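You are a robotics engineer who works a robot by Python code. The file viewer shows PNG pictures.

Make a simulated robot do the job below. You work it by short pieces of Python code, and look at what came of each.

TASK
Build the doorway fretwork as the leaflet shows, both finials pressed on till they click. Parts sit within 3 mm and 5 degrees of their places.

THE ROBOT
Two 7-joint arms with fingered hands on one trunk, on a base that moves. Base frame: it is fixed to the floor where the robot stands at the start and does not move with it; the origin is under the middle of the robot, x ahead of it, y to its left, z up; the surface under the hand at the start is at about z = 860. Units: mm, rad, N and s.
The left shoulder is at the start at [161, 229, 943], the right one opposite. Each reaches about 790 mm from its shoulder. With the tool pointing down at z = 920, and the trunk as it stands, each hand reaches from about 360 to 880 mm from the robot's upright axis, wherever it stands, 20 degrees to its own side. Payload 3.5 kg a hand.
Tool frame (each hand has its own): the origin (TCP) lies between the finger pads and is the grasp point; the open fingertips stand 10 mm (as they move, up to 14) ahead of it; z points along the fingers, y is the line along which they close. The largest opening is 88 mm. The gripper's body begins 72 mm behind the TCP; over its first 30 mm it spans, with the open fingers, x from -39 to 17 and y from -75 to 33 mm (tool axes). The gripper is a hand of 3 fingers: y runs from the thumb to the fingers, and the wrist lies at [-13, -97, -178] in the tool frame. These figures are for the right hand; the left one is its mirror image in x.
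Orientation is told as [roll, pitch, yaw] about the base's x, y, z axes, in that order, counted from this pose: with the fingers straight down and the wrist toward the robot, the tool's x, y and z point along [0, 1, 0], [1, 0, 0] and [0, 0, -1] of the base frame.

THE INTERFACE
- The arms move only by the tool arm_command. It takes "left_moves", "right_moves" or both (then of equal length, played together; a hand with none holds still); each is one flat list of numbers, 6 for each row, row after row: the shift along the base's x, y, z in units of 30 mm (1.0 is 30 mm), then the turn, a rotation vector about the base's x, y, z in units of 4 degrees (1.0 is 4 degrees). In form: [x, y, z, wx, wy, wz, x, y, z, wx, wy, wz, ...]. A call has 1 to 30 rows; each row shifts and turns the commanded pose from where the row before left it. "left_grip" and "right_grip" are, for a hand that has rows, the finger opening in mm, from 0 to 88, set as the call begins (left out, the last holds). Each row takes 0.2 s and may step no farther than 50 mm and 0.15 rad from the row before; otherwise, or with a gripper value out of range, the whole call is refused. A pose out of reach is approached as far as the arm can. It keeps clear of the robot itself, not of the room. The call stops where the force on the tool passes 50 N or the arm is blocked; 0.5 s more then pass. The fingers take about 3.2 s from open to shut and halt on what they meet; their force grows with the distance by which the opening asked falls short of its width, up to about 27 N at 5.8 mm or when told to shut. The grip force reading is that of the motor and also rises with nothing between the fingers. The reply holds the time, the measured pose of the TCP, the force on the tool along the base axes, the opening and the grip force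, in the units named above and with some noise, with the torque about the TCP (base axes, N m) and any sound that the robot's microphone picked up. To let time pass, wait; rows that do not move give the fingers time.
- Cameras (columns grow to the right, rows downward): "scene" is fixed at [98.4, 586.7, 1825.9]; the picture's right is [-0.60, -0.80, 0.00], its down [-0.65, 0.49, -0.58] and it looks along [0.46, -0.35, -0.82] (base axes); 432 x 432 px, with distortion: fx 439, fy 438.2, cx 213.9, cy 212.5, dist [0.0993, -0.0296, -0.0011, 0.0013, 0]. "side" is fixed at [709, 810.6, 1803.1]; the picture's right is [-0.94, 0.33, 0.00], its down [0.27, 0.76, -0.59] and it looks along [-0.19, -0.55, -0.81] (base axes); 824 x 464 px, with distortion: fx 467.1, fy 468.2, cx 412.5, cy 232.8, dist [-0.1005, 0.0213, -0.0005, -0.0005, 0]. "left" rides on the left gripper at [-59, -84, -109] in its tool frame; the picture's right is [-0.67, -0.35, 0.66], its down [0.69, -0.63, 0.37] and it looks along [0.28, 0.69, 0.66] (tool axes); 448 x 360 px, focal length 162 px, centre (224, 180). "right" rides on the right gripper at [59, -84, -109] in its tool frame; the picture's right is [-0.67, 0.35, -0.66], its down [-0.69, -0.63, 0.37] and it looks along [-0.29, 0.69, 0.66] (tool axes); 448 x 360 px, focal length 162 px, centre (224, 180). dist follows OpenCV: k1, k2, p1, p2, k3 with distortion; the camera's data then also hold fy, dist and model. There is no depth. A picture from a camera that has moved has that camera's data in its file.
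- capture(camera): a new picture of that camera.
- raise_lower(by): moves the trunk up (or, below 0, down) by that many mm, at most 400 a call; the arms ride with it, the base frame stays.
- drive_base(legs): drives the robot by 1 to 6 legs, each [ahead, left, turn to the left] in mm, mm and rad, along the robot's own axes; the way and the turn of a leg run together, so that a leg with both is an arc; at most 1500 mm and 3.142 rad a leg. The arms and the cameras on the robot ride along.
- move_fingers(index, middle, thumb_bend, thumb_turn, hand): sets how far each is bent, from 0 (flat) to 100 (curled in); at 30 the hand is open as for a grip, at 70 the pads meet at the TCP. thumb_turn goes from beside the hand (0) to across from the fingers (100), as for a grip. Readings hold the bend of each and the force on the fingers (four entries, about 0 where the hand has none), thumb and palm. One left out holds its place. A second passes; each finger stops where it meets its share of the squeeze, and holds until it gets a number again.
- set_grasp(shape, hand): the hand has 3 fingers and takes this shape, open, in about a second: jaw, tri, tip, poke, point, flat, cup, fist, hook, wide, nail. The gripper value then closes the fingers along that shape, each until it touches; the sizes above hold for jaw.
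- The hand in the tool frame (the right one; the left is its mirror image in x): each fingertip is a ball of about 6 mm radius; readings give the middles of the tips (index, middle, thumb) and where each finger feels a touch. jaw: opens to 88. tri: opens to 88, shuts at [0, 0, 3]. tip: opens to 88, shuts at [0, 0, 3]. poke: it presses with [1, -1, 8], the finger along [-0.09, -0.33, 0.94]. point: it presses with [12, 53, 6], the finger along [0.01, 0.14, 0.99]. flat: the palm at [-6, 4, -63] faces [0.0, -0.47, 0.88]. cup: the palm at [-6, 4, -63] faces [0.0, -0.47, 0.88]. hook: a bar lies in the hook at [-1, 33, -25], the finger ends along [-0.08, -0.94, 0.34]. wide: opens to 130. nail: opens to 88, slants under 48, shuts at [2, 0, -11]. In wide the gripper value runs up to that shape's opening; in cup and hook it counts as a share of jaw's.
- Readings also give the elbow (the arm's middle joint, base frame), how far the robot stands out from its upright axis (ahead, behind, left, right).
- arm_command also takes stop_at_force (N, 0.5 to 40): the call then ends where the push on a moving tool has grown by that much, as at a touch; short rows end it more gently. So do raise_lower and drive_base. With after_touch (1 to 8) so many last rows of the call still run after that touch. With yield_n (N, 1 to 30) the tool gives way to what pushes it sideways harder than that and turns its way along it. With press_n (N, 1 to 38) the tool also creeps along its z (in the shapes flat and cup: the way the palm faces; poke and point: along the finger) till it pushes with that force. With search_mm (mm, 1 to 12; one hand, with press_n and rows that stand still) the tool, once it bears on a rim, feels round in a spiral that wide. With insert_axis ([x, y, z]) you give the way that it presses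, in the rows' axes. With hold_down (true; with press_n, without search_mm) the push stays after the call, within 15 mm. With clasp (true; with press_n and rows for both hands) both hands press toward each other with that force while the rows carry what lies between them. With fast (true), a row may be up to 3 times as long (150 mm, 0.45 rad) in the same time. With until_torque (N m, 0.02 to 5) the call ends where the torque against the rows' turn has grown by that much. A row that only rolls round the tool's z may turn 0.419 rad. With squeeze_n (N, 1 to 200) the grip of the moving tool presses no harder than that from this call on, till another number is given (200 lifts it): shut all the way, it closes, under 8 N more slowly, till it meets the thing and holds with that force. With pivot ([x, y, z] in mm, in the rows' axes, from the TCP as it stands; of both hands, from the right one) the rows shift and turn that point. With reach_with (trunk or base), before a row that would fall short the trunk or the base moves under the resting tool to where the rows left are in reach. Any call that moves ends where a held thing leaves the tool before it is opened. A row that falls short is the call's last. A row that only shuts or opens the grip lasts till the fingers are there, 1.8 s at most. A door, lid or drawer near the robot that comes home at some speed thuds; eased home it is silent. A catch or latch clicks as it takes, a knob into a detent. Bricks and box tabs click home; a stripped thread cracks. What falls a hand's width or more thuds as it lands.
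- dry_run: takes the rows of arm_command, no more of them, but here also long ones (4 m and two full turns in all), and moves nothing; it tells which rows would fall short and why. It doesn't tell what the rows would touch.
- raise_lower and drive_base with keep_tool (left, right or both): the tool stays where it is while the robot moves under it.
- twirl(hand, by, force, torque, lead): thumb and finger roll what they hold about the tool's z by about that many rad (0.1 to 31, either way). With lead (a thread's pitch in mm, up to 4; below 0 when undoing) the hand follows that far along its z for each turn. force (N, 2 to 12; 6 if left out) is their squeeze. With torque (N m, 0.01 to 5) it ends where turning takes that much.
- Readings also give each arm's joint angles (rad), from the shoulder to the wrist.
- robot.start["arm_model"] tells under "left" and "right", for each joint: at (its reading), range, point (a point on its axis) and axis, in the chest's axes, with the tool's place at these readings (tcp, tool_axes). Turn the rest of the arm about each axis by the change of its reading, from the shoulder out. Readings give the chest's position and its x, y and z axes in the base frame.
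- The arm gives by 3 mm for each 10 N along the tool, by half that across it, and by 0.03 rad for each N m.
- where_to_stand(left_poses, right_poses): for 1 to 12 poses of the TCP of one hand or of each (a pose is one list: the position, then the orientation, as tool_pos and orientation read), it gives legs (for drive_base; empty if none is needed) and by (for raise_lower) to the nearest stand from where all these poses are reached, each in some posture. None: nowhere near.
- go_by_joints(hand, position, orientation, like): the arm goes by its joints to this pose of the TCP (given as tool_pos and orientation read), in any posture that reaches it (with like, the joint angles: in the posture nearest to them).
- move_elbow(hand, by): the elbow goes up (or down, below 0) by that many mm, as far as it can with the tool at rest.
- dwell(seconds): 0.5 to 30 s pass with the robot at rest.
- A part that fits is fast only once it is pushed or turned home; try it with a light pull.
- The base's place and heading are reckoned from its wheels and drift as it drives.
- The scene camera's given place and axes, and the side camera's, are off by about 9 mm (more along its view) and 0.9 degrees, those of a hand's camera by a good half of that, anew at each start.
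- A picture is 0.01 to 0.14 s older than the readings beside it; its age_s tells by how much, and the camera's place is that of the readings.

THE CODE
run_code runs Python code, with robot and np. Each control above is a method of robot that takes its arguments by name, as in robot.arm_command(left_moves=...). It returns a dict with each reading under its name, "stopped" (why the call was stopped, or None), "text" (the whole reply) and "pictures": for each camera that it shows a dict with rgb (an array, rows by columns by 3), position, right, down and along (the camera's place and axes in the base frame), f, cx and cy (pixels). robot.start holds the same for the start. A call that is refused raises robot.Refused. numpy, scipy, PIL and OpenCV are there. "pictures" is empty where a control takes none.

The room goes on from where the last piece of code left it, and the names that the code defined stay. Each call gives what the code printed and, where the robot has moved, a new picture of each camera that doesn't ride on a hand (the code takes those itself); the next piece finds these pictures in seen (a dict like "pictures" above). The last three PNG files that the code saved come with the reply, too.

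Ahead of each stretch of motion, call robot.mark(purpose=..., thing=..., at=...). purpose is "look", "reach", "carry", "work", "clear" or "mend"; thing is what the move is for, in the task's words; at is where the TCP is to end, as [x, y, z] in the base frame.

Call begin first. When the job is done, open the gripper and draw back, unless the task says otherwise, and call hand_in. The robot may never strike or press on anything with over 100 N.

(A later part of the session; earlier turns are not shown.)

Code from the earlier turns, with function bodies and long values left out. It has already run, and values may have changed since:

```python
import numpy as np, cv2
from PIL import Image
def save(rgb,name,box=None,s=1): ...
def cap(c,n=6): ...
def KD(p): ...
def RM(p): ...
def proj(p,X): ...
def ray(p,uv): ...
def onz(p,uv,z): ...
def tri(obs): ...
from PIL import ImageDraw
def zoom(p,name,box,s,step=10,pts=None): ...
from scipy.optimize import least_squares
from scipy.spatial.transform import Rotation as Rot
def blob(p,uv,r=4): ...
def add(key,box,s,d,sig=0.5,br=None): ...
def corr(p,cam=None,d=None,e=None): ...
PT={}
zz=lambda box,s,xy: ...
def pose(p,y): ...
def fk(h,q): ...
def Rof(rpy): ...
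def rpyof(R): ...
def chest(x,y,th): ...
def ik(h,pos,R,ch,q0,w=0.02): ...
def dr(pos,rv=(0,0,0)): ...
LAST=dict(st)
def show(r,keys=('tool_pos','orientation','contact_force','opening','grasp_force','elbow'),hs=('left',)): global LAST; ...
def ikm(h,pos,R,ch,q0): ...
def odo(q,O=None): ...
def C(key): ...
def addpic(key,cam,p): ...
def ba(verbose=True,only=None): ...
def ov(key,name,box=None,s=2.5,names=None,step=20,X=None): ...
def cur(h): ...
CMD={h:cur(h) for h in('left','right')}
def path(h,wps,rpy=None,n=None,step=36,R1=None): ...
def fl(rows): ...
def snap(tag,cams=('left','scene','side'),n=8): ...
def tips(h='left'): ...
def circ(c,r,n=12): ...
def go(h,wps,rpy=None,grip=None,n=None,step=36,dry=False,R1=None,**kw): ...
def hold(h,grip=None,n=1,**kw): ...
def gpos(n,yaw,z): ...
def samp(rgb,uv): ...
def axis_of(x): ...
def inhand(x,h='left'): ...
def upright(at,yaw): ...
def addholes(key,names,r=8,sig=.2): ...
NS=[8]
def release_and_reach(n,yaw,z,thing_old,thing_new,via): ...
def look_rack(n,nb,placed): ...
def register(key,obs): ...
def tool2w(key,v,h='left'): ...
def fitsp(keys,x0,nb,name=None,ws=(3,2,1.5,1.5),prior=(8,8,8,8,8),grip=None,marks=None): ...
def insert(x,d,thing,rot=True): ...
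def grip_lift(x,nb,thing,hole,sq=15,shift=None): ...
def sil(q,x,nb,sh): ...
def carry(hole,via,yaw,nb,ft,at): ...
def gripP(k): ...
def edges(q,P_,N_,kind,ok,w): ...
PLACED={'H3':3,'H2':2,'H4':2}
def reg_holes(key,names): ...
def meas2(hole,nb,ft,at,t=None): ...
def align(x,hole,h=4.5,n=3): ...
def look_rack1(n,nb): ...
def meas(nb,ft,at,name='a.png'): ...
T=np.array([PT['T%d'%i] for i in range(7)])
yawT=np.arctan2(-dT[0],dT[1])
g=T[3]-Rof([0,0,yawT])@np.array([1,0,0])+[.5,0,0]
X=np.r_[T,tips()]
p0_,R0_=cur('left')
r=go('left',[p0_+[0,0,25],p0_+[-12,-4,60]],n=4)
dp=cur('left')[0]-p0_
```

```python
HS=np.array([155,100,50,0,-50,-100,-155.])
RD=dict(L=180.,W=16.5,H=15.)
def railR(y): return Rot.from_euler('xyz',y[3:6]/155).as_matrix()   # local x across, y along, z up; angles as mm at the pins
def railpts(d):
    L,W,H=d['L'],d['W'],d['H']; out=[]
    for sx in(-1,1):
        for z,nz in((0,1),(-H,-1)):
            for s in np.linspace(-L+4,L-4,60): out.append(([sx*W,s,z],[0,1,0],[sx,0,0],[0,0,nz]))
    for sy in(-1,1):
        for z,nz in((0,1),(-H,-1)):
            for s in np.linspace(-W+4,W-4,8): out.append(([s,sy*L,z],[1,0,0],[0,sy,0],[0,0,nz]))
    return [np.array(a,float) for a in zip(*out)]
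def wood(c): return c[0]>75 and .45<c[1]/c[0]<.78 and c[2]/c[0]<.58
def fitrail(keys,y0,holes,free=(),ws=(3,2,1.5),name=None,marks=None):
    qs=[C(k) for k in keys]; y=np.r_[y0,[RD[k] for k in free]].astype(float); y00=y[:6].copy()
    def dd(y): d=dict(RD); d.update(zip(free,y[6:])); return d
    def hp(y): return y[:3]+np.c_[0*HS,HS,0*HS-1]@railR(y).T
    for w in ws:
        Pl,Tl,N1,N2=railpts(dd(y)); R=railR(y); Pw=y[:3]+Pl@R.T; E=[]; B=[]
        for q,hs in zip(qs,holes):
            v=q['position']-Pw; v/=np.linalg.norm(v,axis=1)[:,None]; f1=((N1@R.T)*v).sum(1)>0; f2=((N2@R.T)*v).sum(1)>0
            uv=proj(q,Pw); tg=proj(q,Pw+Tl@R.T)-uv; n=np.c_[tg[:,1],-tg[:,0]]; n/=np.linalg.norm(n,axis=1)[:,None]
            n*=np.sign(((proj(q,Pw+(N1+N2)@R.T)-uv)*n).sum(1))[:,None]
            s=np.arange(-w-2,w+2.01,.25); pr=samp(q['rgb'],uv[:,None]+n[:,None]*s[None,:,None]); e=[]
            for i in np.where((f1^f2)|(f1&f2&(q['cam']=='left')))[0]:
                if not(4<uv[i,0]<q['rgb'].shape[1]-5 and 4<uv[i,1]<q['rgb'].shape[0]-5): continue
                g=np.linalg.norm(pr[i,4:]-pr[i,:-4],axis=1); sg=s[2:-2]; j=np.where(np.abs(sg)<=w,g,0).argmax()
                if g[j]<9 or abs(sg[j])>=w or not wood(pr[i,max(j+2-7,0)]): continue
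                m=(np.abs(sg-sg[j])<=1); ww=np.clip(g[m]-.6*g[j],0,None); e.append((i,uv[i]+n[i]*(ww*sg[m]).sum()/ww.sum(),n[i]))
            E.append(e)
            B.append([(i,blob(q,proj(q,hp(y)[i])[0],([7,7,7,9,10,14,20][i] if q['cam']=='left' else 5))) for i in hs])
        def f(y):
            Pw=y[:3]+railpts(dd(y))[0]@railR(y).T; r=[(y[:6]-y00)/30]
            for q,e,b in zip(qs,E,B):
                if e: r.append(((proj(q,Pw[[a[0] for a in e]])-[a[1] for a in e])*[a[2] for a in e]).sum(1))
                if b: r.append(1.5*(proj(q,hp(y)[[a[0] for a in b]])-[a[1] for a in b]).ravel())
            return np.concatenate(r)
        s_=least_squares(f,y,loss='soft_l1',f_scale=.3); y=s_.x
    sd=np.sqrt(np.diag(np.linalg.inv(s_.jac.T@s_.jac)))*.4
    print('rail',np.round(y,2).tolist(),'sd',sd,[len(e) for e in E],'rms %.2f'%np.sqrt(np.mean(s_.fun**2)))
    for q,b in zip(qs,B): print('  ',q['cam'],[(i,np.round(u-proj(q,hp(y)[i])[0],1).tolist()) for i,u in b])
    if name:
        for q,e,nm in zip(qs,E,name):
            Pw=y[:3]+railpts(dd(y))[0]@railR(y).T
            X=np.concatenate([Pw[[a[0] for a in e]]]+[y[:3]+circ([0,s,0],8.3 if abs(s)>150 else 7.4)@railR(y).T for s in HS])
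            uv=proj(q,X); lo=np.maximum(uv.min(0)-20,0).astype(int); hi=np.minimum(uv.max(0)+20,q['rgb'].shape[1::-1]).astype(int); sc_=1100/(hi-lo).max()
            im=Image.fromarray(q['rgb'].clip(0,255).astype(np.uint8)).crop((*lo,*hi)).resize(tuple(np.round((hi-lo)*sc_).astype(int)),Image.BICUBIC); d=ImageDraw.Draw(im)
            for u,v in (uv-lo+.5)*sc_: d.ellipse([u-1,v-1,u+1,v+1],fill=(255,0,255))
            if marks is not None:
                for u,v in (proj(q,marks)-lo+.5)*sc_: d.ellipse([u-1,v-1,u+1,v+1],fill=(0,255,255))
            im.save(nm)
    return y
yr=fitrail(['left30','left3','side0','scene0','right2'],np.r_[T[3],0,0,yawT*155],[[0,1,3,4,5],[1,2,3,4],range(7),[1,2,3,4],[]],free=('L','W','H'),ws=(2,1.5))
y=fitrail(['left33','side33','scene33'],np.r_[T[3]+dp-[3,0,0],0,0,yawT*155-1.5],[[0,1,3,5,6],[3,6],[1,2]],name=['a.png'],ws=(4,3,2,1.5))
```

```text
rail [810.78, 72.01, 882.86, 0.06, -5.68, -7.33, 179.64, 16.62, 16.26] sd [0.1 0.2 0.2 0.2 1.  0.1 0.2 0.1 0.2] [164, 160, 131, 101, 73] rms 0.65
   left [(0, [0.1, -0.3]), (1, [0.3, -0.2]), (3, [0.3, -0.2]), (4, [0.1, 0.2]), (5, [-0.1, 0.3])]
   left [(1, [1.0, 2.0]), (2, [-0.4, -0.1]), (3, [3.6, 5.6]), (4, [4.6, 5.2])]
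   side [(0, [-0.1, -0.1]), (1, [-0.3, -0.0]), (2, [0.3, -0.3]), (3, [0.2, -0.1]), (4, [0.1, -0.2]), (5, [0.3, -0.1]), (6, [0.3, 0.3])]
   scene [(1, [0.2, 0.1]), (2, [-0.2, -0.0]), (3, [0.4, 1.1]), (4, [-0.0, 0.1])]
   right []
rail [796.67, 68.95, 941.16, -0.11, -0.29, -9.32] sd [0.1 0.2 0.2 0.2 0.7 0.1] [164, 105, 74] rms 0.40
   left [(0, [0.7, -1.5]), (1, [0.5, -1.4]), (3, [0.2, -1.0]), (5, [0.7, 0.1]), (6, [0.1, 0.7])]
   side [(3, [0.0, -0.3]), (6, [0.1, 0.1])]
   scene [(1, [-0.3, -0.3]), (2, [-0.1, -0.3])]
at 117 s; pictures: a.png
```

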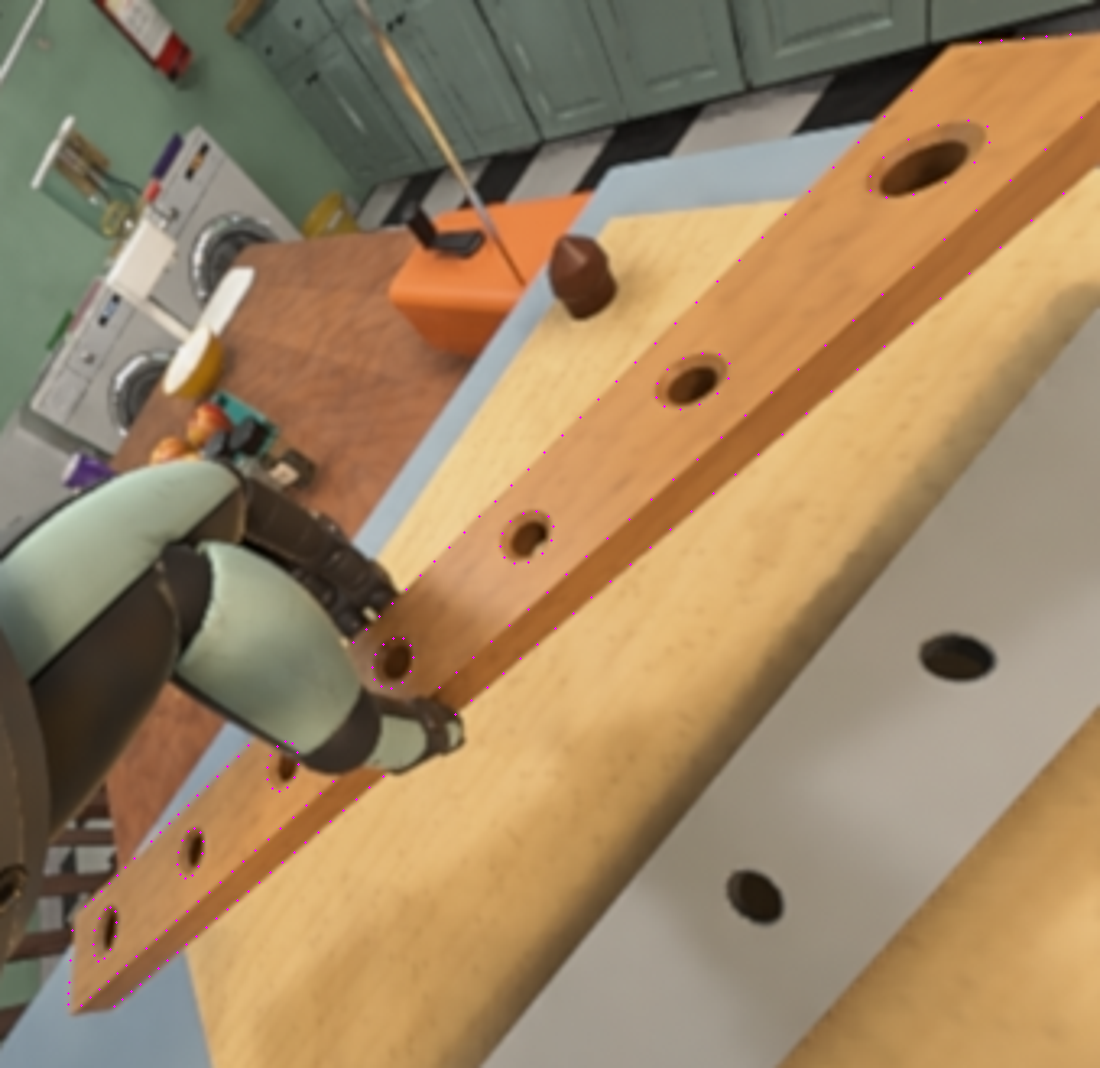

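```python
RD.update(W=16.8,H=15.5)
dH=PT['H1']-PT['H5']; dH[2]=0; dH/=np.linalg.norm(dH); yawH=np.arctan2(-dH[0],dH[1]); print(yawH)
def rail_inhand(y):
    p,R=cur('left'); return R.T@(y[:3]-p),R.T@railR(y)
rp,rR=rail_inhand(y); print(rp)
R1=Rot.from_euler('z',yawH).as_matrix()@rR.T; tg=np.r_[PT['H3'][:2],1027]-R1@rp
r=go('left',[[715,52,1000],[600,90,1045],[492,280,1058],tg+[8,-20,22],tg],R1=R1,step=34)
print(r['left_joint angles'],r['left_fingertips'],r['left_finger forces'])
snap('34')
p,R=cur('left'); y0=np.r_[p+R@rp,Rot.from_matrix(R@rR).as_euler('xyz')*155]; print(y0,yawH*155)
PIN={'L':np.r_[(PT['H3']+155.1*dH)[:2],1001.1],'R':np.r_[(PT['H3']-155.1*dH)[:2],1001.1]}
MK=np.concatenate([circ(PIN['L'],6),circ(PIN['R'],6)]+[circ(np.r_[PT[n][:2],989.5],5) for n in PLACED])
y=fitrail(['left34','side34','scene34'],y0,[[0,1,3,5,6],[],[]],name=['a.png','b.png','c.png'],ws=(4,3,2,1.5),marks=MK)
```

```text
0.18087677943378047
[-0.8 -3.1 -4.6]
t 122.2 stopped: None
left {'tool_pos': [421.5, 435.8, 1024.4], 'orientation': [-0.004, -0.003, 0.182], 'contact_force': [0.3, -0.4, -0.6], 'opening': 25.8, 'grasp_force': 17.6, 'elbow': [48.7, 370.2, 1141.1]}
  > left joints allow a turn about the tool's z of: [1.047, -1.571]
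  aim [ 424.5  434.7 1022.4] err [-3.   1.1  2. ]
[2.204, 2.314, -1.791, 1.936, 2.098, -1.333, 0.442] [[-6.3, 17.9, 3.4], [9.3, 17.7, 3.0], [-0.1, -22.7, 2.8]] [11.0, 6.4, 0.0, 0.0, 17.2, 0.0]
[ 418.6  434.4 1029.    -0.7    0.    27.6] 28.035900812235973
rail [419.76, 434.47, 1029.69, 0.51, 0.74, 27.39] sd [0.1 0.1 0.1 0.1 0.5 0.1] [157, 109, 81] rms 0.39
   left [(0, [0.7, -1.2]), (1, [0.4, -1.5]), (3, [0.9, -0.6]), (5, [0.8, 0.2]), (6, [0.0, 1.2])]
   side []
   scene []
at 122 s; pictures: scene, side, a.png, b.png, c.png
```

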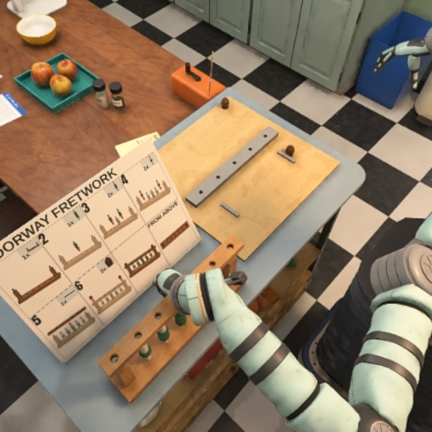

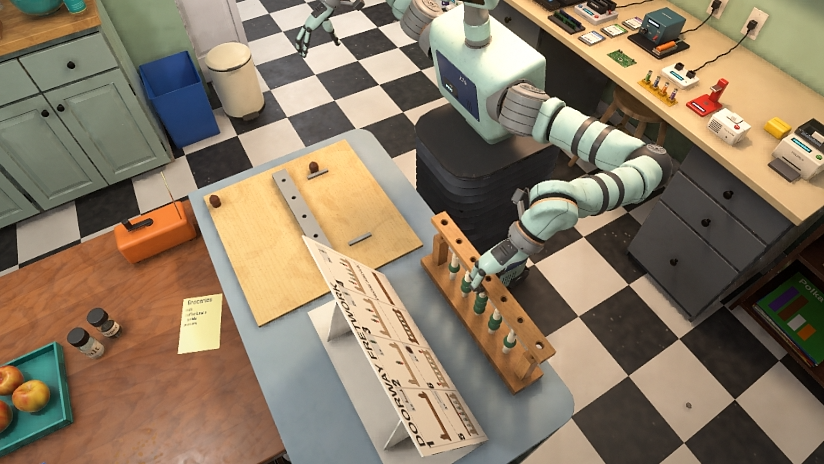

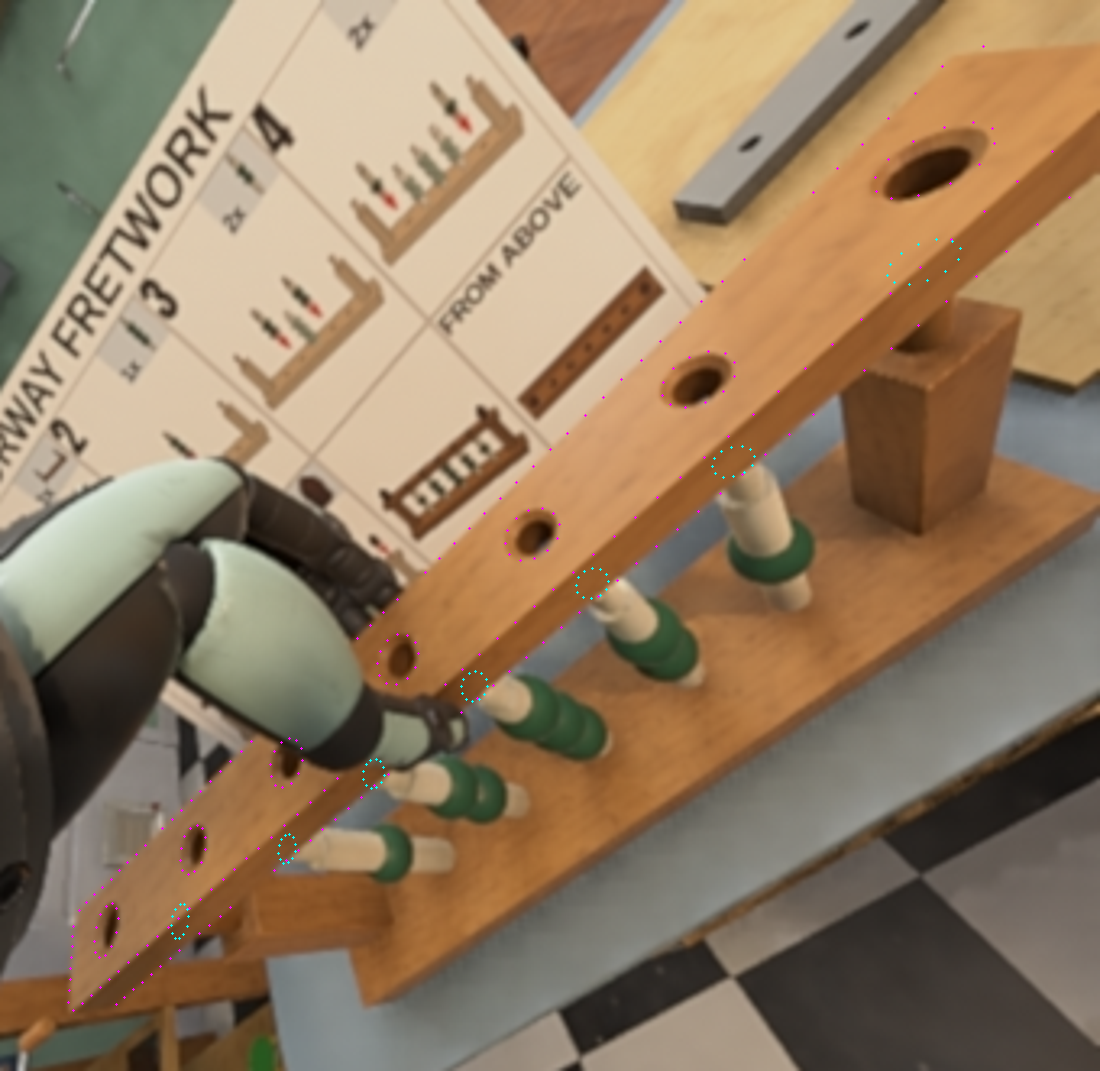

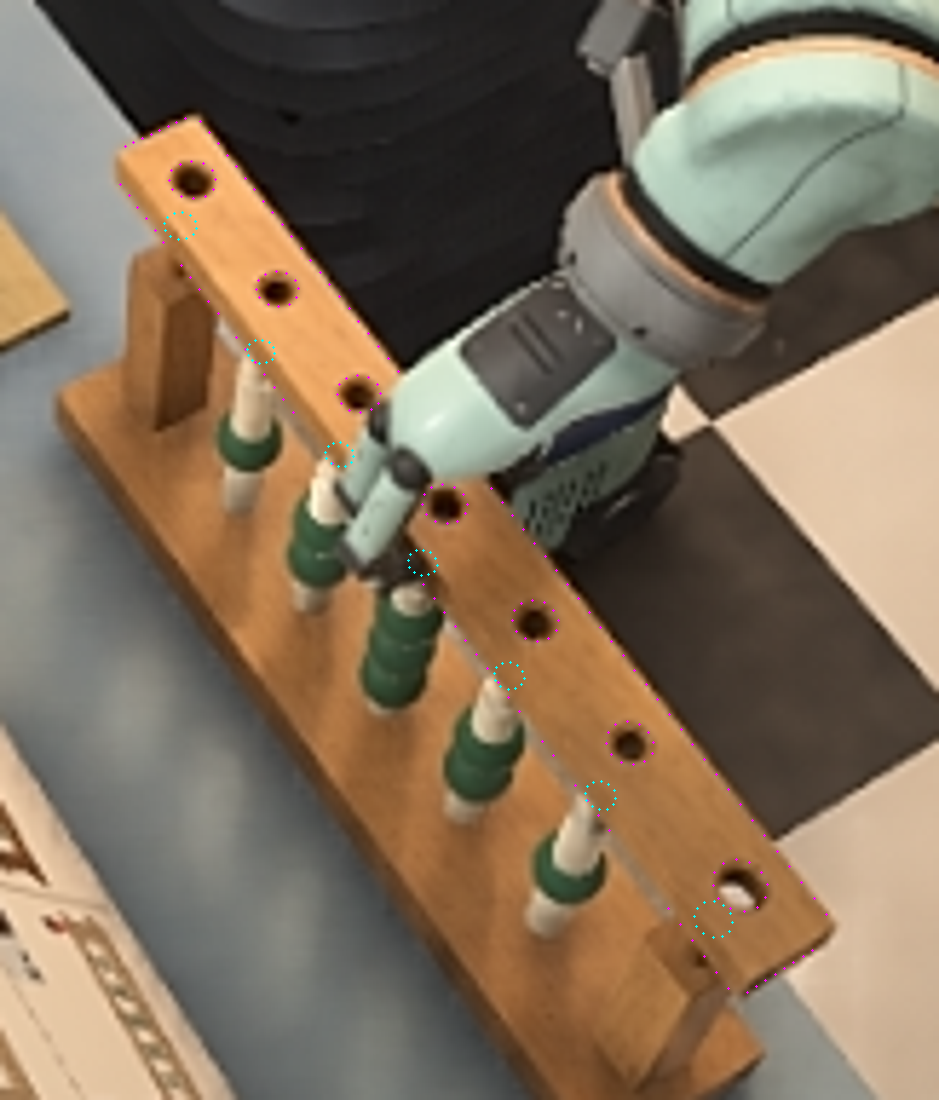

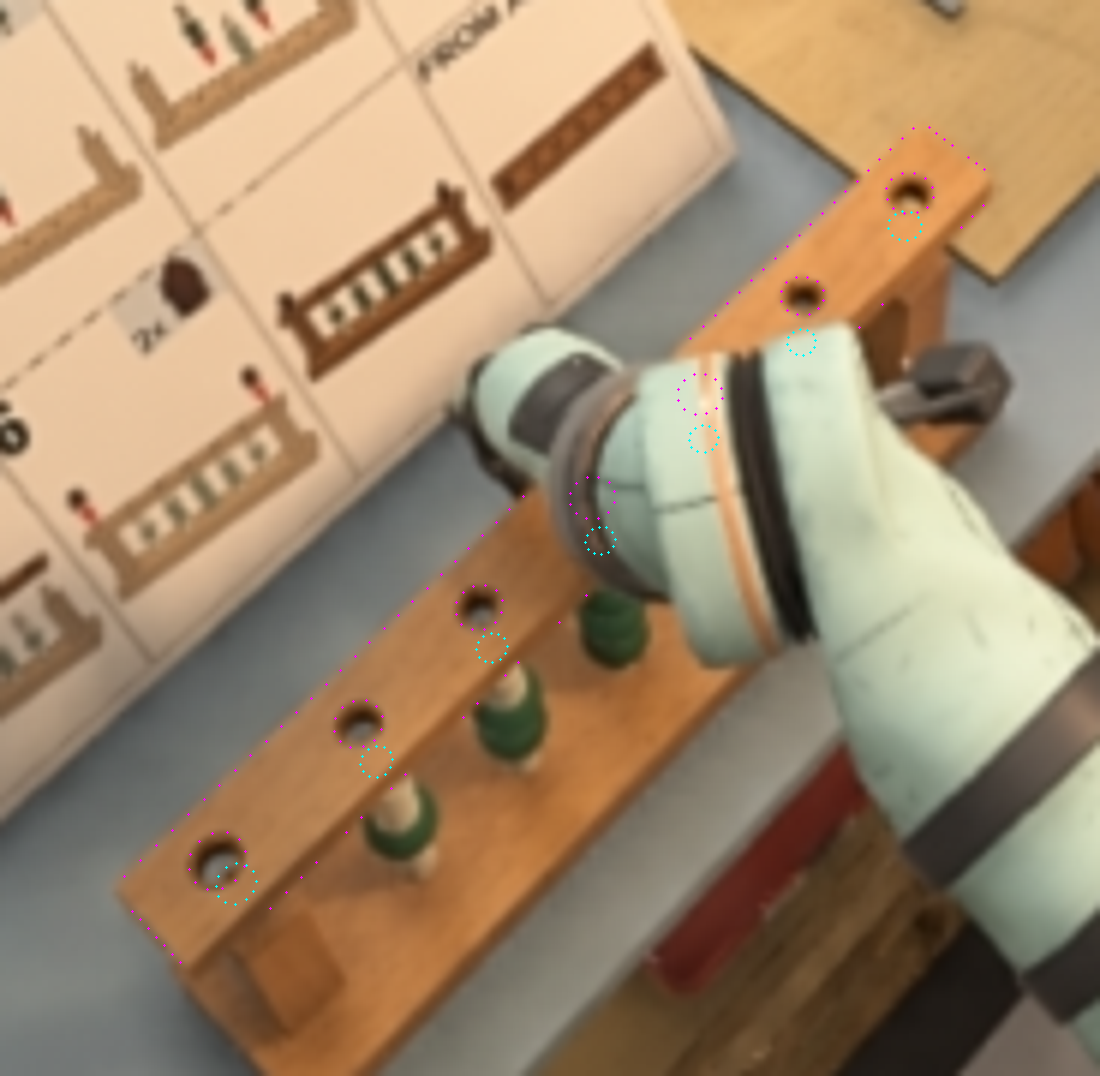

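```python
def railmeas(t=None,holes=([0,1,3,5,6],[1,2,3,5,6],[]),name=None,y0=None):
    if t is None: t=str(NS[0]); NS[0]+=1; snap(t)
    k='left'+t; reg_holes(k,[])
    p,R=cur('left')
    if y0 is None: y0=np.r_[tool2w(k,rp),Rot.from_matrix(R@rR).as_euler('xyz')*155]
    y=fitrail([k,'side'+t,'scene'+t],y0,holes,name=name,ws=(3,2,1.5),marks=MK)
    for n,s in(('L',155),('R',-155)): print(n,'pin - hole bottom',PIN[n]-(y[:3]+railR(y)@[0,s,-15.5]))
    return y
NS[0]=35
y=railmeas('34'); rp,rR=rail_inhand(y)
def railgo(y,z,n,**kw):
    p,R=cur('left'); Rc=Rot.from_euler('xyz',[0,y[4]/155*.5,yawH]).as_matrix()@railR(y).T
    return go('left',[np.r_[PT['H3'][:2],z]+Rc@(p-y[:3])],R1=Rc@R,n=n,**kw)
r=railgo(y,1019.5,3)
y=railmeas()
```

```text
reg [-0.6  0.4 -0.4 -0.6 -0.3 -0.5] 0 116 rms 0.32
rail [419.62, 434.68, 1029.9, 0.58, 0.32, 27.52] sd [0.1 0.1 0.1 0.1 0.5 0.1] [157, 109, 83] rms 0.35
   left [(0, [0.3, -0.8]), (1, [-0.0, -1.1]), (3, [0.5, -0.2]), (5, [0.5, 0.5]), (6, [-0.1, 1.4])]
   side [(1, [-0.3, 0.2]), (2, [-0.4, 0.2]), (3, [-1.2, -0.8]), (5, [-0.2, 0.0]), (6, [-0.1, -0.1])]
   scene []
L pin - hole bottom [  1.5  -1.4 -13.9]
R pin - hole bottom [  2.6  -1.4 -12.7]
t 123.3 stopped: None
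left {'tool_pos': [424.9, 433.5, 1014.1], 'orientation': [-0.006, -0.002, 0.191], 'contact_force': [-0.4, 1.1, -1.1], 'opening': 25.8, 'grasp_force': 17.9, 'elbow': [48.7, 370.2, 1141.1]}
  > left joints allow a turn about the tool's z of: [1.047, -1.571]
  aim [ 423.5  434.4 1014. ] err [ 1.4 -0.9  0.1]
reg [-1.  -0.2  0.5  0.3 -0.5 -0.2] 0 118 rms 0.35
rail [421.76, 432.38, 1019.6, 1.28, -0.38, 31.67] sd [0.1 0.2 0.1 0.1 0.5 0.1] [158, 112, 73] rms 0.38
   left [(0, [0.2, -1.0]), (1, [0.0, -1.2]), (3, [0.4, -0.3]), (5, [0.1, 0.7]), (6, [-0.6, 1.5])]
   side [(1, [-0.3, -0.2]), (2, [-0.2, -0.5]), (3, [-1.5, -1.2]), (5, [-0.2, -0.2]), (6, [0.2, -0.0])]
   scene []
L pin - hole bottom [ 3.4  1.6 -4.3]
R pin - hole bottom [-3.7 -0.  -1.7]
at 123 s; pictures: scene, side
```

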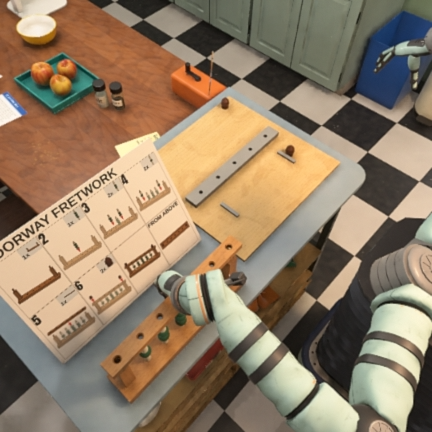

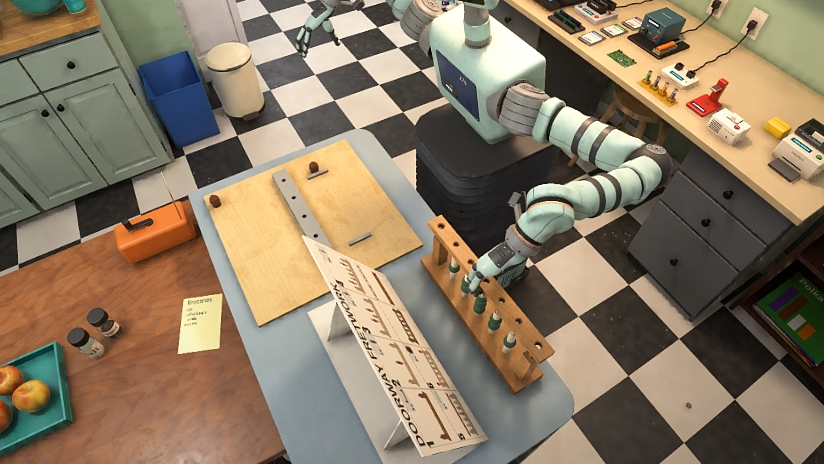

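```python
print(LAST['left_fingertips'],LAST['left_finger forces'],LAST['left_joint angles'])
rp,rR=rail_inhand(y)
r=railgo(y,1018.3,2)
print(LAST['left_fingertips'],LAST['left_finger forces'],LAST['left_joint angles'])
y=railmeas()
```

```text
[[-4.5, 16.7, 2.5], [8.8, 18.0, 2.0], [-0.1, -22.7, 2.8]] [10.8, 5.9, 0.0, 0.1, 16.7, 0.0] [2.192, 2.313, -1.815, 1.951, 2.065, -1.288, 0.447]
t 124.1 stopped: None
left {'tool_pos': [423.4, 435.1, 1013.2], 'orientation': [-0.014, 0.003, 0.168], 'contact_force': [-0.3, 0.0, -1.0], 'opening': 25.9, 'grasp_force': 18.5, 'elbow': [49.2, 365.0, 1139.8]}
  > left joints allow a turn about the tool's z of: [1.047, -1.745]
  aim [ 424.8  434.3 1012.8] err [-1.4  0.8  0.4]
[[-4.5, 16.7, 2.5], [8.8, 18.0, 2.0], [-0.1, -22.7, 2.8]] [11.1, 6.0, 0.0, 0.0, 17.0, 0.0] [2.196, 2.311, -1.824, 1.934, 2.094, -1.286, 0.405]
reg [-0.7  0.3 -0.2 -1.  -0.4 -1. ] 0 116 rms 0.32
rail [421.91, 433.38, 1018.18, 2.19, -0.53, 28.31] sd [0.1 0.1 0.1 0.1 0.5 0.1] [164, 115, 77] rms 0.41
   left [(0, [0.1, -0.7]), (1, [0.1, -1.1]), (3, [0.5, -0.5]), (5, [0.4, 0.5]), (6, [0.1, 1.0])]
   side [(1, [0.1, -0.3]), (2, [-0.1, -0.5]), (3, [-2.1, -1.3]), (5, [-0.1, -0.2]), (6, [0.1, 0.0])]
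   scene []
L pin - hole bottom [-0.1 -0.1 -3.8]
R pin - hole bottom [-0.6 -0.5  0.6]
at 124 s; pictures: scene, side
```

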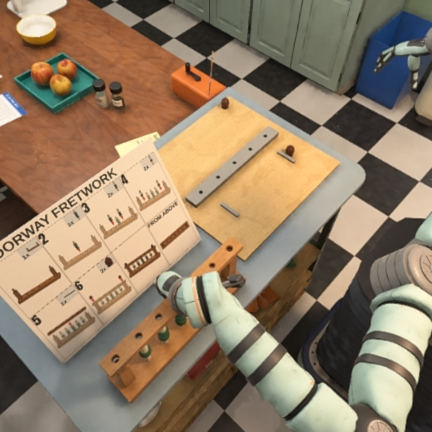

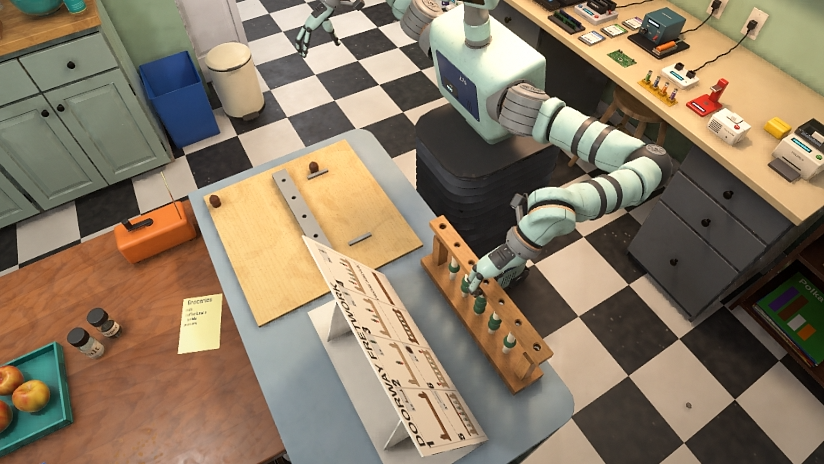

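```python
rp,rR=rail_inhand(y)
robot.mark(purpose='work',thing='top rail',at=[423,435,985])
r=railgo(y,1009,4,stop_at_force=5)
print(LAST['left_fingertips'],LAST['left_finger forces'],LAST['left_wrist_torque'])
y=railmeas(holes=([0,1,3,5,6],[5,6],[]))
```

```text
t 125.3 stopped: None
left {'tool_pos': [423.6, 433.5, 1004.7], 'orientation': [-0.028, 0.004, 0.17], 'contact_force': [-1.3, -1.6, -1.1], 'opening': 25.9, 'grasp_force': 17.5, 'elbow': [47.6, 367.5, 1138.9]}
  > left joints allow a turn about the tool's z of: [1.047, -1.745]
  aim [ 423.1  434.9 1004. ] err [ 0.5 -1.4  0.7]
[[-4.5, 16.7, 2.5], [8.5, 17.5, 0.8], [0.0, -24.4, 2.6]] [10.5, 5.7, 0.0, 0.0, 17.2, 0.0] [-0.02, -0.01, 0.02]
reg [-1.  -1.4 -1.1  0.6 -0.3 -0.6] 0 119 rms 0.46
rail [421.7, 432.63, 1009.58, 1.87, -0.69, 28.17] sd [0.1 0.2 0.1 0.1 0.5 0.1] [157, 109, 77] rms 0.32
   left [(0, [0.2, -0.6]), (1, [-0.0, -1.2]), (3, [0.5, -0.2]), (5, [0.2, 0.6]), (6, [-0.2, -1.2])]
   side [(5, [-0.2, -0.1]), (6, [-0.1, -0.3])]
   scene []
L pin - hole bottom [-0.   0.6  5.2]
R pin - hole bottom [-0.2  0.3  8.9]
at 125 s; pictures: scene, side
```

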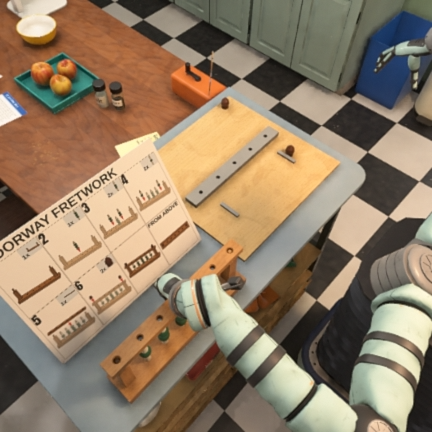

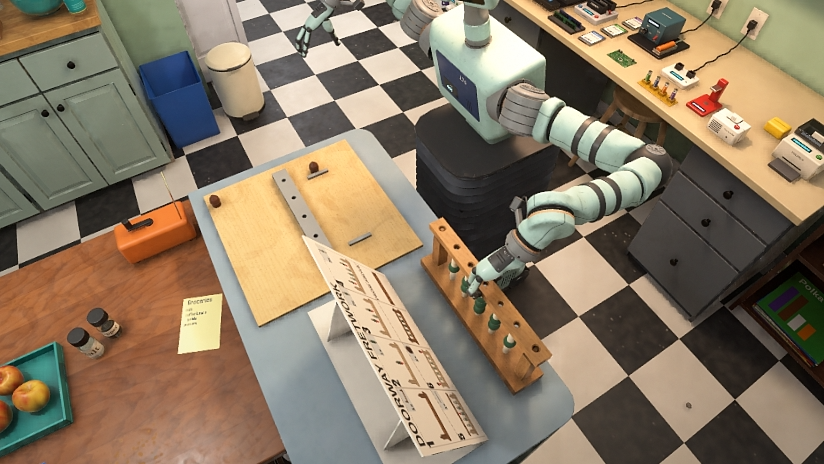

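```python
rp,rR=rail_inhand(y)
p,_=cur('left')
r=go('left',[p+[-.1,0,-22]],n=9,stop_at_force=7)
print(LAST['left_fingertips'],LAST['left_finger forces'],LAST['left_wrist_torque'])
y=railmeas(holes=([],[],[]),name=['a.png','b.png'])
```

```text
t 128.1 stopped: stopped in row 9 (left hand): the force on the tool changed by as much as was asked; the commanded pose now lies on the row's line, as far along as the tool got
left {'tool_pos': [424.8, 433.3, 986.0], 'orientation': [-0.026, 0.003, 0.168], 'contact_force': [0.8, -0.9, 1.4], 'opening': 25.9, 'grasp_force': 18.3, 'elbow': [44.0, 367.8, 1134.1]}
  > left joints allow a turn about the tool's z of: [1.047, -1.745]
  > stopped in row 9 (left hand): the force on the tool changed by as much as was asked; the commanded pose now lies on the row's line, as far along as the tool got
  aim [423.5 433.5 982.7] err [ 1.3 -0.2  3.3]
[[-4.5, 16.7, 2.5], [8.5, 17.5, 0.8], [0.0, -24.4, 2.6]] [11.4, 6.6, 0.1, 0.0, 17.6, 0.0] [-0.02, -0.01, 0.01]
reg [-0.5 -0.2 -0.3 -0.6 -0.5 -0.9] 0 87 rms 0.29
rail [421.35, 433.64, 991.31, -0.05, -1.12, 28.2] sd [0.1 0.2 0.1 0.1 0.5 0.1] [158, 108, 80] rms 0.27
   left []
   side []
   scene []
L pin - hole bottom [ 0.3 -0.2 25.3]
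R pin - hole bottom [ 0.  -0.5 25.2]
at 128 s; pictures: scene, side, a.png, b.png
```

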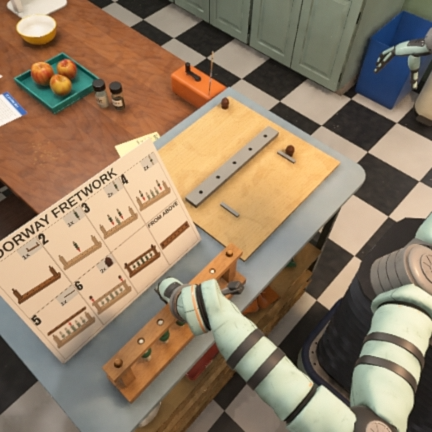

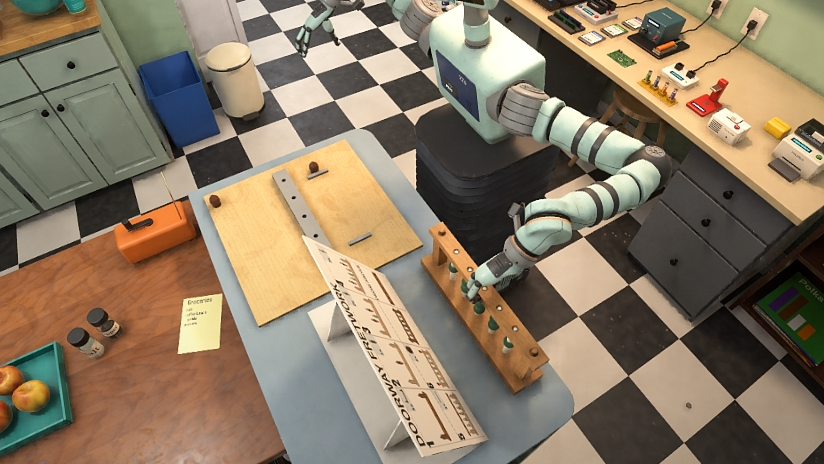

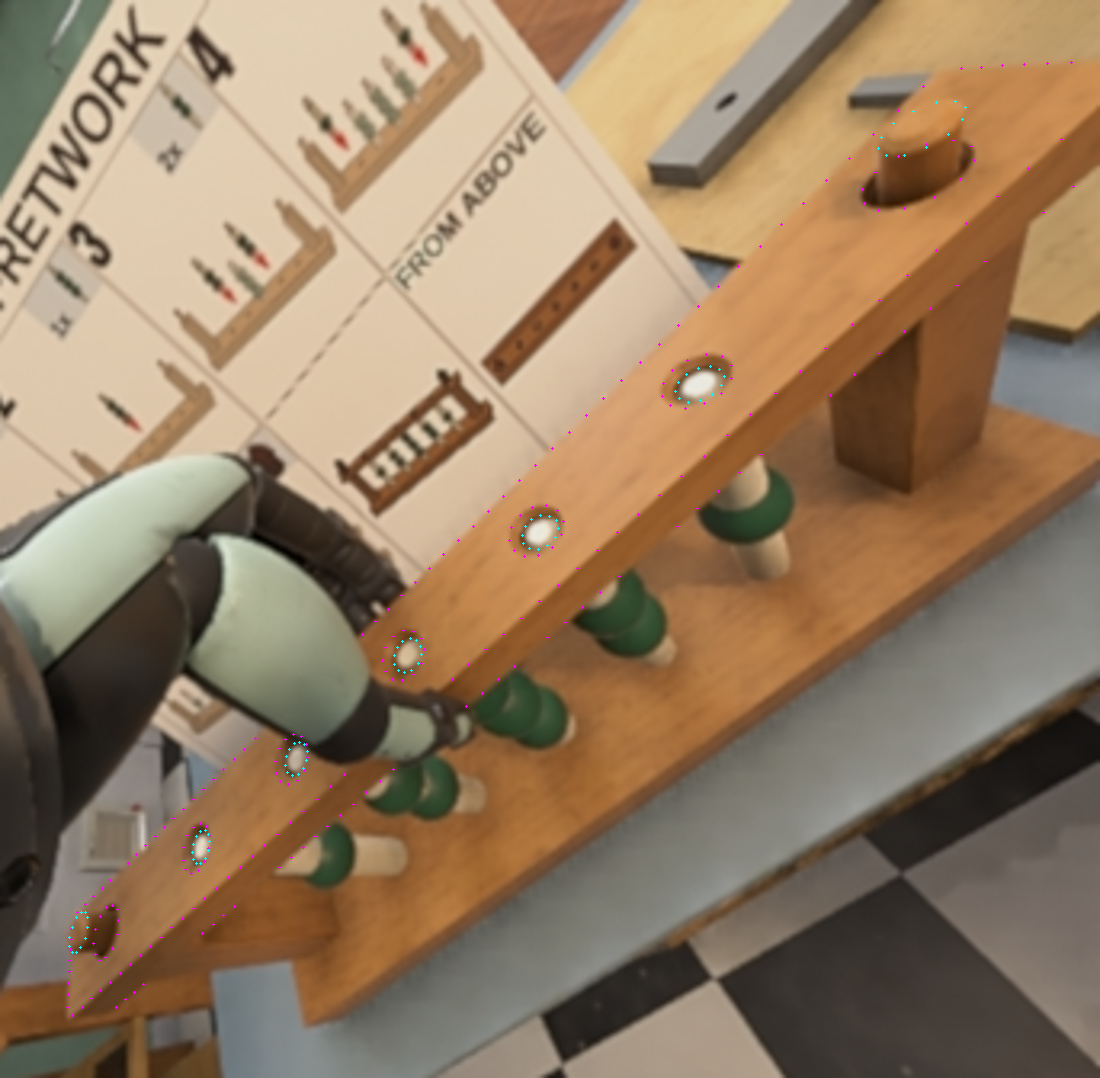

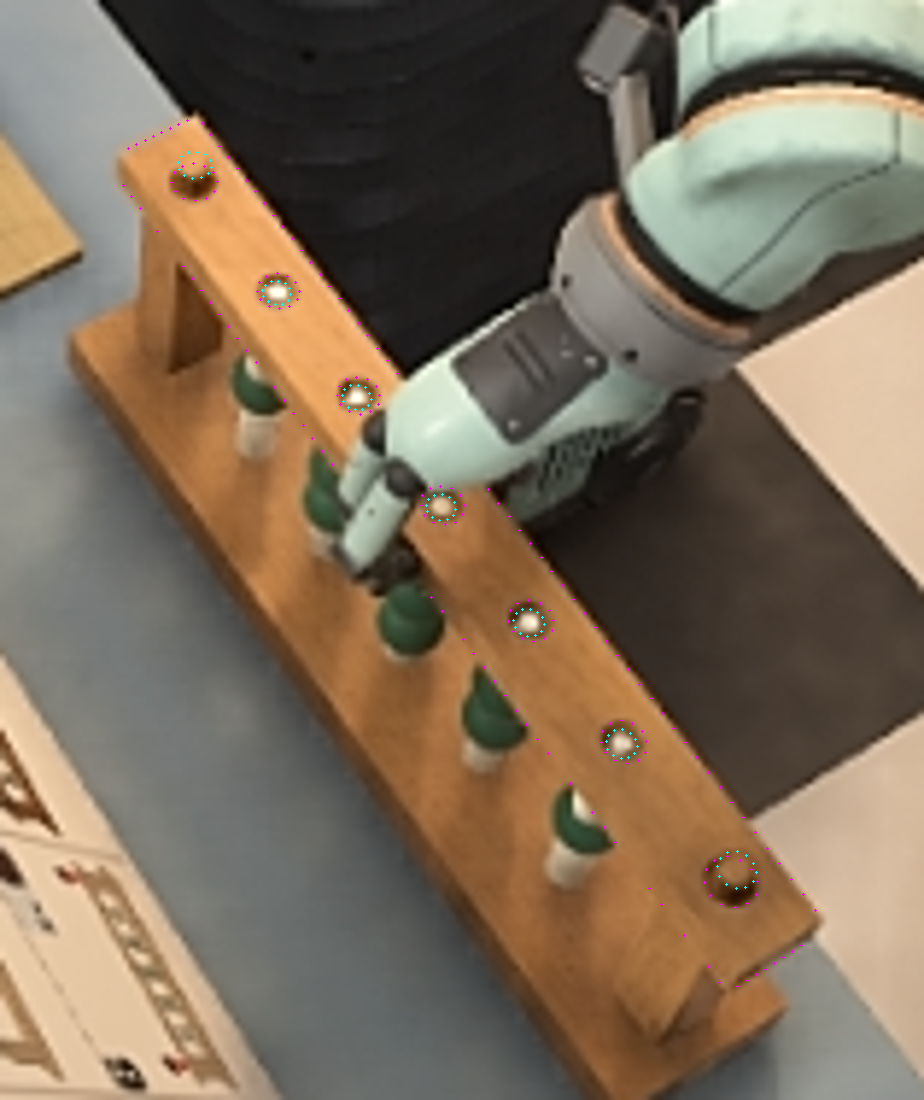

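```python
PROF=np.array([[0,12],[9,12],[10,11],[16,13],[23,13],[36,2.]])
def finring(x,prof):
    a=axis_of(x); e1=np.cross([0,1.,0],a); e1/=np.linalg.norm(e1); e2=np.cross(a,e1)
    zs=np.unique(np.r_[np.concatenate([np.linspace(prof[i,0],prof[i+1,0],5) for i in range(len(prof)-1)])]); rs=np.interp(zs,prof[:,0],prof[:,1])
    t=np.linspace(0,2*np.pi,37); return x[:3]+zs[:,None,None]*a+rs[:,None,None]*(np.cos(t)[None,:,None]*e1+np.sin(t)[None,:,None]*e2)
ANG=np.linspace(0,2*np.pi,48,endpoint=False); DIR=np.c_[np.cos(ANG),np.sin(ANG)]
def finrad(q,x,prof,c):
    G=finring(x,prof); U=proj(q,G.reshape(-1,3)).reshape(*G.shape[:2],2)-c
    A=np.r_[U[:,:-1].reshape(-1,2),U[:-1].reshape(-1,2)]; B=np.r_[U[:,1:].reshape(-1,2),U[1:].reshape(-1,2)]
    ca=DIR[:,0,None]*A[None,:,1]-DIR[:,1,None]*A[None,:,0]; cb=DIR[:,0,None]*B[None,:,1]-DIR[:,1,None]*B[None,:,0]
    t=ca/np.where(ca==cb,1e-9,ca-cb); r=(DIR@A.T)*(1-t)+(DIR@B.T)*t
    return np.where(ca*cb<=0,r,0).max(1)
def fitfin(sets,x0s,shape=False,ws=(3,2,1.5),prior=(8,8,8,3,3),name=None,marks=None):
    global PROF
    x00=np.concatenate(x0s).astype(float); n=len(x00)
    x=np.r_[x00,[PROF[0,1],PROF[2,1],PROF[3,1],PROF[4,1],PROF[4,0],PROF[5,0]]] if shape else x00.copy()
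    def pf(x):
        if not shape: return PROF
        P=PROF.copy(); P[0,1]=P[1,1]=x[n]; P[2,1],P[3,1],P[4,1],P[4,0],P[5,0]=x[n+1:]; return P
    V=[(j,C(k)) for j,ks in enumerate(sets) for k in ks]
    for w in ws:
        E=[]
        for j,q in V:
            xx=x[5*j:5*j+5]; c=proj(q,xx[:3]+axis_of(xx)*15)[0]; r=finrad(q,xx,pf(x),c)
            s=np.arange(-w-2,w+2.01,.25); pr=samp(q['rgb'],c+DIR[:,None]*(r[:,None]+s)[...,None]); e={}
            for i in range(len(ANG)):
                lum=pr[i].sum(1); g=lum[4:]-lum[:-4]; sg=s[2:-2]; k=np.where(np.abs(sg)<=w,g,-99).argmax()
                ci=pr[i,max(k-5,0)]; co=pr[i,min(k+9,len(s)-1)]
                if g[k]<18 or abs(sg[k])>=w or not(ci[0]>1.25*ci[1] and ci[0]<140 and co[0]>100 and co[1]<1.15*co[0] and not(co[1]>co[0] and co[1]>co[2]*1.08)): continue
                m=(np.abs(sg-sg[k])<=1); ww=np.clip(g[m]-.6*g[k],0,None); e[i]=r[i]+(ww*sg[m]).sum()/ww.sum()
            E.append((c,e))
        def f(x):
            r=[(x[:n]-x00)/np.tile(prior,n//5)*.3]
            if shape: r.append((pf(x)-PROF).ravel()*.1)
            for (j,q),(c,e) in zip(V,E):
                if e: r.append(finrad(q,x[5*j:5*j+5],pf(x),c)[list(e)]-list(e.values()))
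            return np.concatenate(r)
        s_=least_squares(f,x,loss='soft_l1',f_scale=.3,max_nfev=12); x=s_.x
    print('fin',np.round(x,2).tolist(),'sd',np.sqrt(np.diag(np.linalg.inv(s_.jac.T@s_.jac)))[:n]*.3,[len(e) for c,e in E],'rms %.2f'%np.sqrt(np.mean(s_.fun**2)))
    PROF=pf(x)
    if name:
        ims=[]
        for (j,q),(c,e) in list(zip(V,E))[:3]:
            r=finrad(q,x[5*j:5*j+5],PROF,c); hw=int(r.max()*2+4); b=(int(c[0])-hw,int(c[1])-hw,int(c[0])+hw,int(c[1])+hw); sc_=560/(2*hw)
            im=Image.fromarray((255*(q['rgb'].clip(0,255)/255)**.75).astype(np.uint8)).crop(b).resize((560,560),Image.BICUBIC); d=ImageDraw.Draw(im)
            for i,(u,v) in enumerate((c+DIR*r[:,None]-b[:2]+.5)*sc_): d.ellipse([u-1,v-1,u+1,v+1],fill=(255,0,255) if i in e else (255,255,0))
            if marks is not None:
                for u,v in (proj(q,marks)-b[:2]+.5)*sc_: d.ellipse([u-1,v-1,u+1,v+1],fill=(0,255,255))
            ims.append(np.array(im))
        Image.fromarray(np.hstack(ims)).save(name)
    return x
xf=fitfin([['left33','left30','side33','scene0','right3'],['right3','right2','right0','side30','scene34']],[np.r_[PT['F2'][:2],867.5,0,0],np.r_[PT['F1'][:2],867.5,0,0]],shape=True,prior=(8,8,2,.05,.05),name='a.png')
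print(PROF); XF2=xf[:5]; XF1=xf[5:10]
ri0,ri2,le0,sd0=C('right0'),C('right2'),C('left0'),C('side0')
for xy in [(608,684),(620,693),(548,770),(538,759)]: print('batten',onz(ri2,zz((15,15),4,xy),873))
for xy in [(587,231),(591,241),(690,202),(684,194)]: print('batten',onz(sd0,zz((190,130),5,xy),873))
```

```text
fin [925.21, -83.79, 868.1, -0.0, -0.0, 656.07, -109.5, 869.1, 0.0, 0.0, 11.27, 10.84, 12.77, 11.0, 25.02, 35.79] sd [0.1 0.1 0.2 0.  0.  0.1 0.1 0.3 0.1 0.1] [48, 48, 48, 48, 48, 46, 48, 48, 0, 48] rms 0.28
[[ 0.  11.3]
 [ 9.  11.3]
 [10.  10.8]
 [16.  12.8]
 [25.  11. ]
 [35.8  2. ]]
batten [680.1 -83.  873. ]
batten [682.5 -91.  873. ]
batten [ 622.9 -101.1  873. ]
batten [622.7 -93.7 873. ]
batten [679.7 -93.7 873. ]
batten [679.3 -85.8 873. ]
batten [622.4 -95.2 873. ]
batten [ 624.  -102.1  873. ]
at 128 s; pictures: a.png
```

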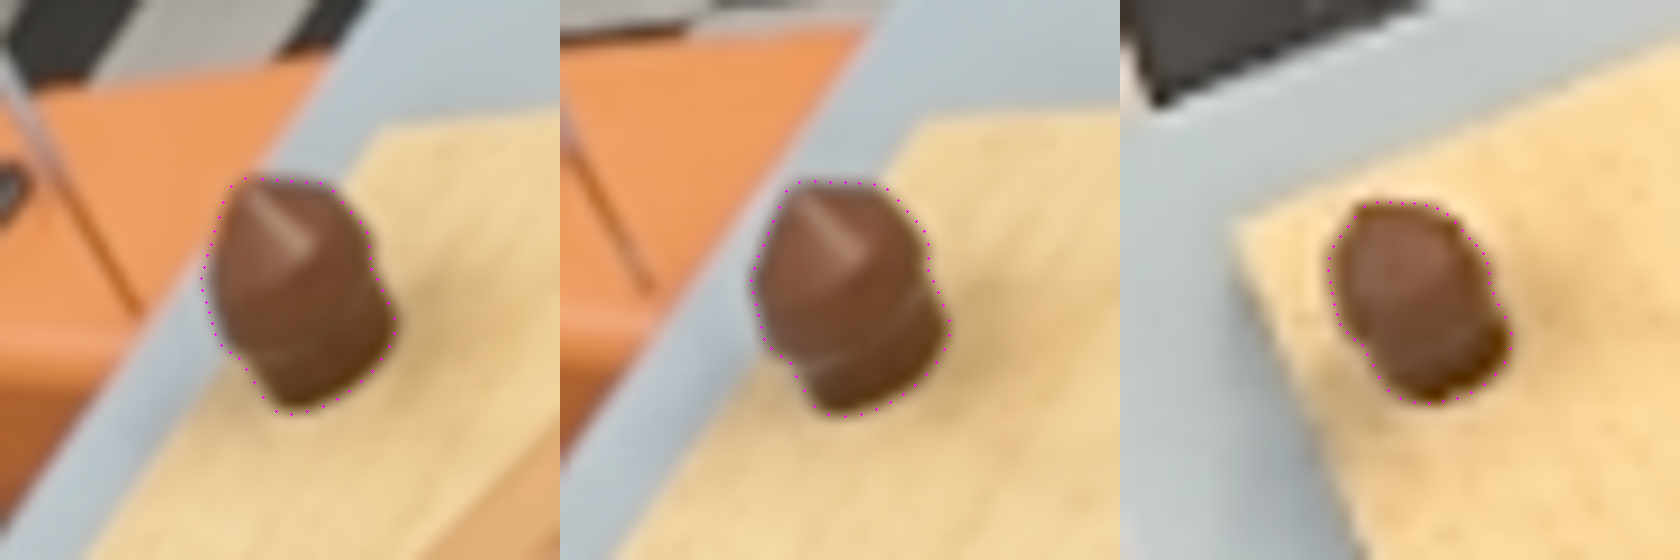

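```python
p,_=cur('left')
robot.mark(purpose='clear',thing='top rail',at=fl([p[0],p[1],1030]))
hold('left',grip=46)
yawF=.1; g=np.r_[XF1[:2],884.5]-Rof([0,0,yawF])@np.array([1.3,-1.5,0])
CMD['left']=cur('left'); p=CMD['left'][0]
r1,e=path('left',[[p[0],p[1],1020]],n=2); CMD['left']=e
r2,e=path('left',[[p[0]+12,p[1]-20,1040],[520,250,1040],[630,-50,965],[g[0],g[1],925]],[0,0,yawF],step=42)
rows=np.r_[r1,r2]; t=robot.dry_run(left_moves=fl(rows))['text']; print(t); assert t.startswith('every')
robot.mark(purpose='reach',thing='finial',at=fl(g))
r=show(robot.arm_command(left_moves=fl(rows))); print(r['left_joint angles'])
snap('40'); NS[0]=41
xf=fitfin([['left40','side40','right3']],[XF1],prior=(8,8,1,.05,.05),name='a.png',marks=tips())
yy=fitrail(['side40','scene40'],y,[[],[]],ws=(2,1.5))
```

```text
t 129.5 stopped: None
left {'tool_pos': [423.1, 434.1, 985.5], 'orientation': [-0.027, 0.005, 0.167], 'contact_force': [0.6, 0.4, -0.1], 'opening': 45.7, 'grasp_force': 0.0, 'fingertips': [[-5.1, 28.5, 3.7], [9.1, 27.8, 2.8], [-0.3, -29.9, 2.9]], 'finger forces': [0.0, 0.0, 0.1, 0.0, 0.0, 0.1]}
  > left joints allow a turn about the tool's z of: [1.047, -1.745]
every row is in reach
left fingertips at the last pose, as now bent (base frame): [[688.0, -113.0, 921.0], [685.0, -99.0, 921.0], [629.0, -114.0, 920.0]]
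t 134.8 stopped: None
left {'tool_pos': [658.4, -107.9, 924.4], 'orientation': [-0.001, -0.003, 0.098], 'contact_force': [1.3, 0.1, 0.1], 'opening': 46.2, 'grasp_force': 0.1, 'elbow': [453.0, 146.1, 1200.7]}
  > left joints allow a turn about the tool's z of: [2.618, -0.873]
[2.129, 0.553, -1.712, 1.696, 1.606, -1.367, 2.054]
fin [656.55, -110.33, 868.42, 0.01, 0.01] sd [0.1 0.1 0.2 0.1 0.1] [41, 47, 46] rms 0.48
rail [421.56, 433.09, 991.39, 0.61, 3.98, 28.07] sd [0.3 0.2 0.2 0.3 6.9 0.1] [118, 97] rms 0.35
   side []
   scene []
at 135 s; pictures: scene, side, a.png
```

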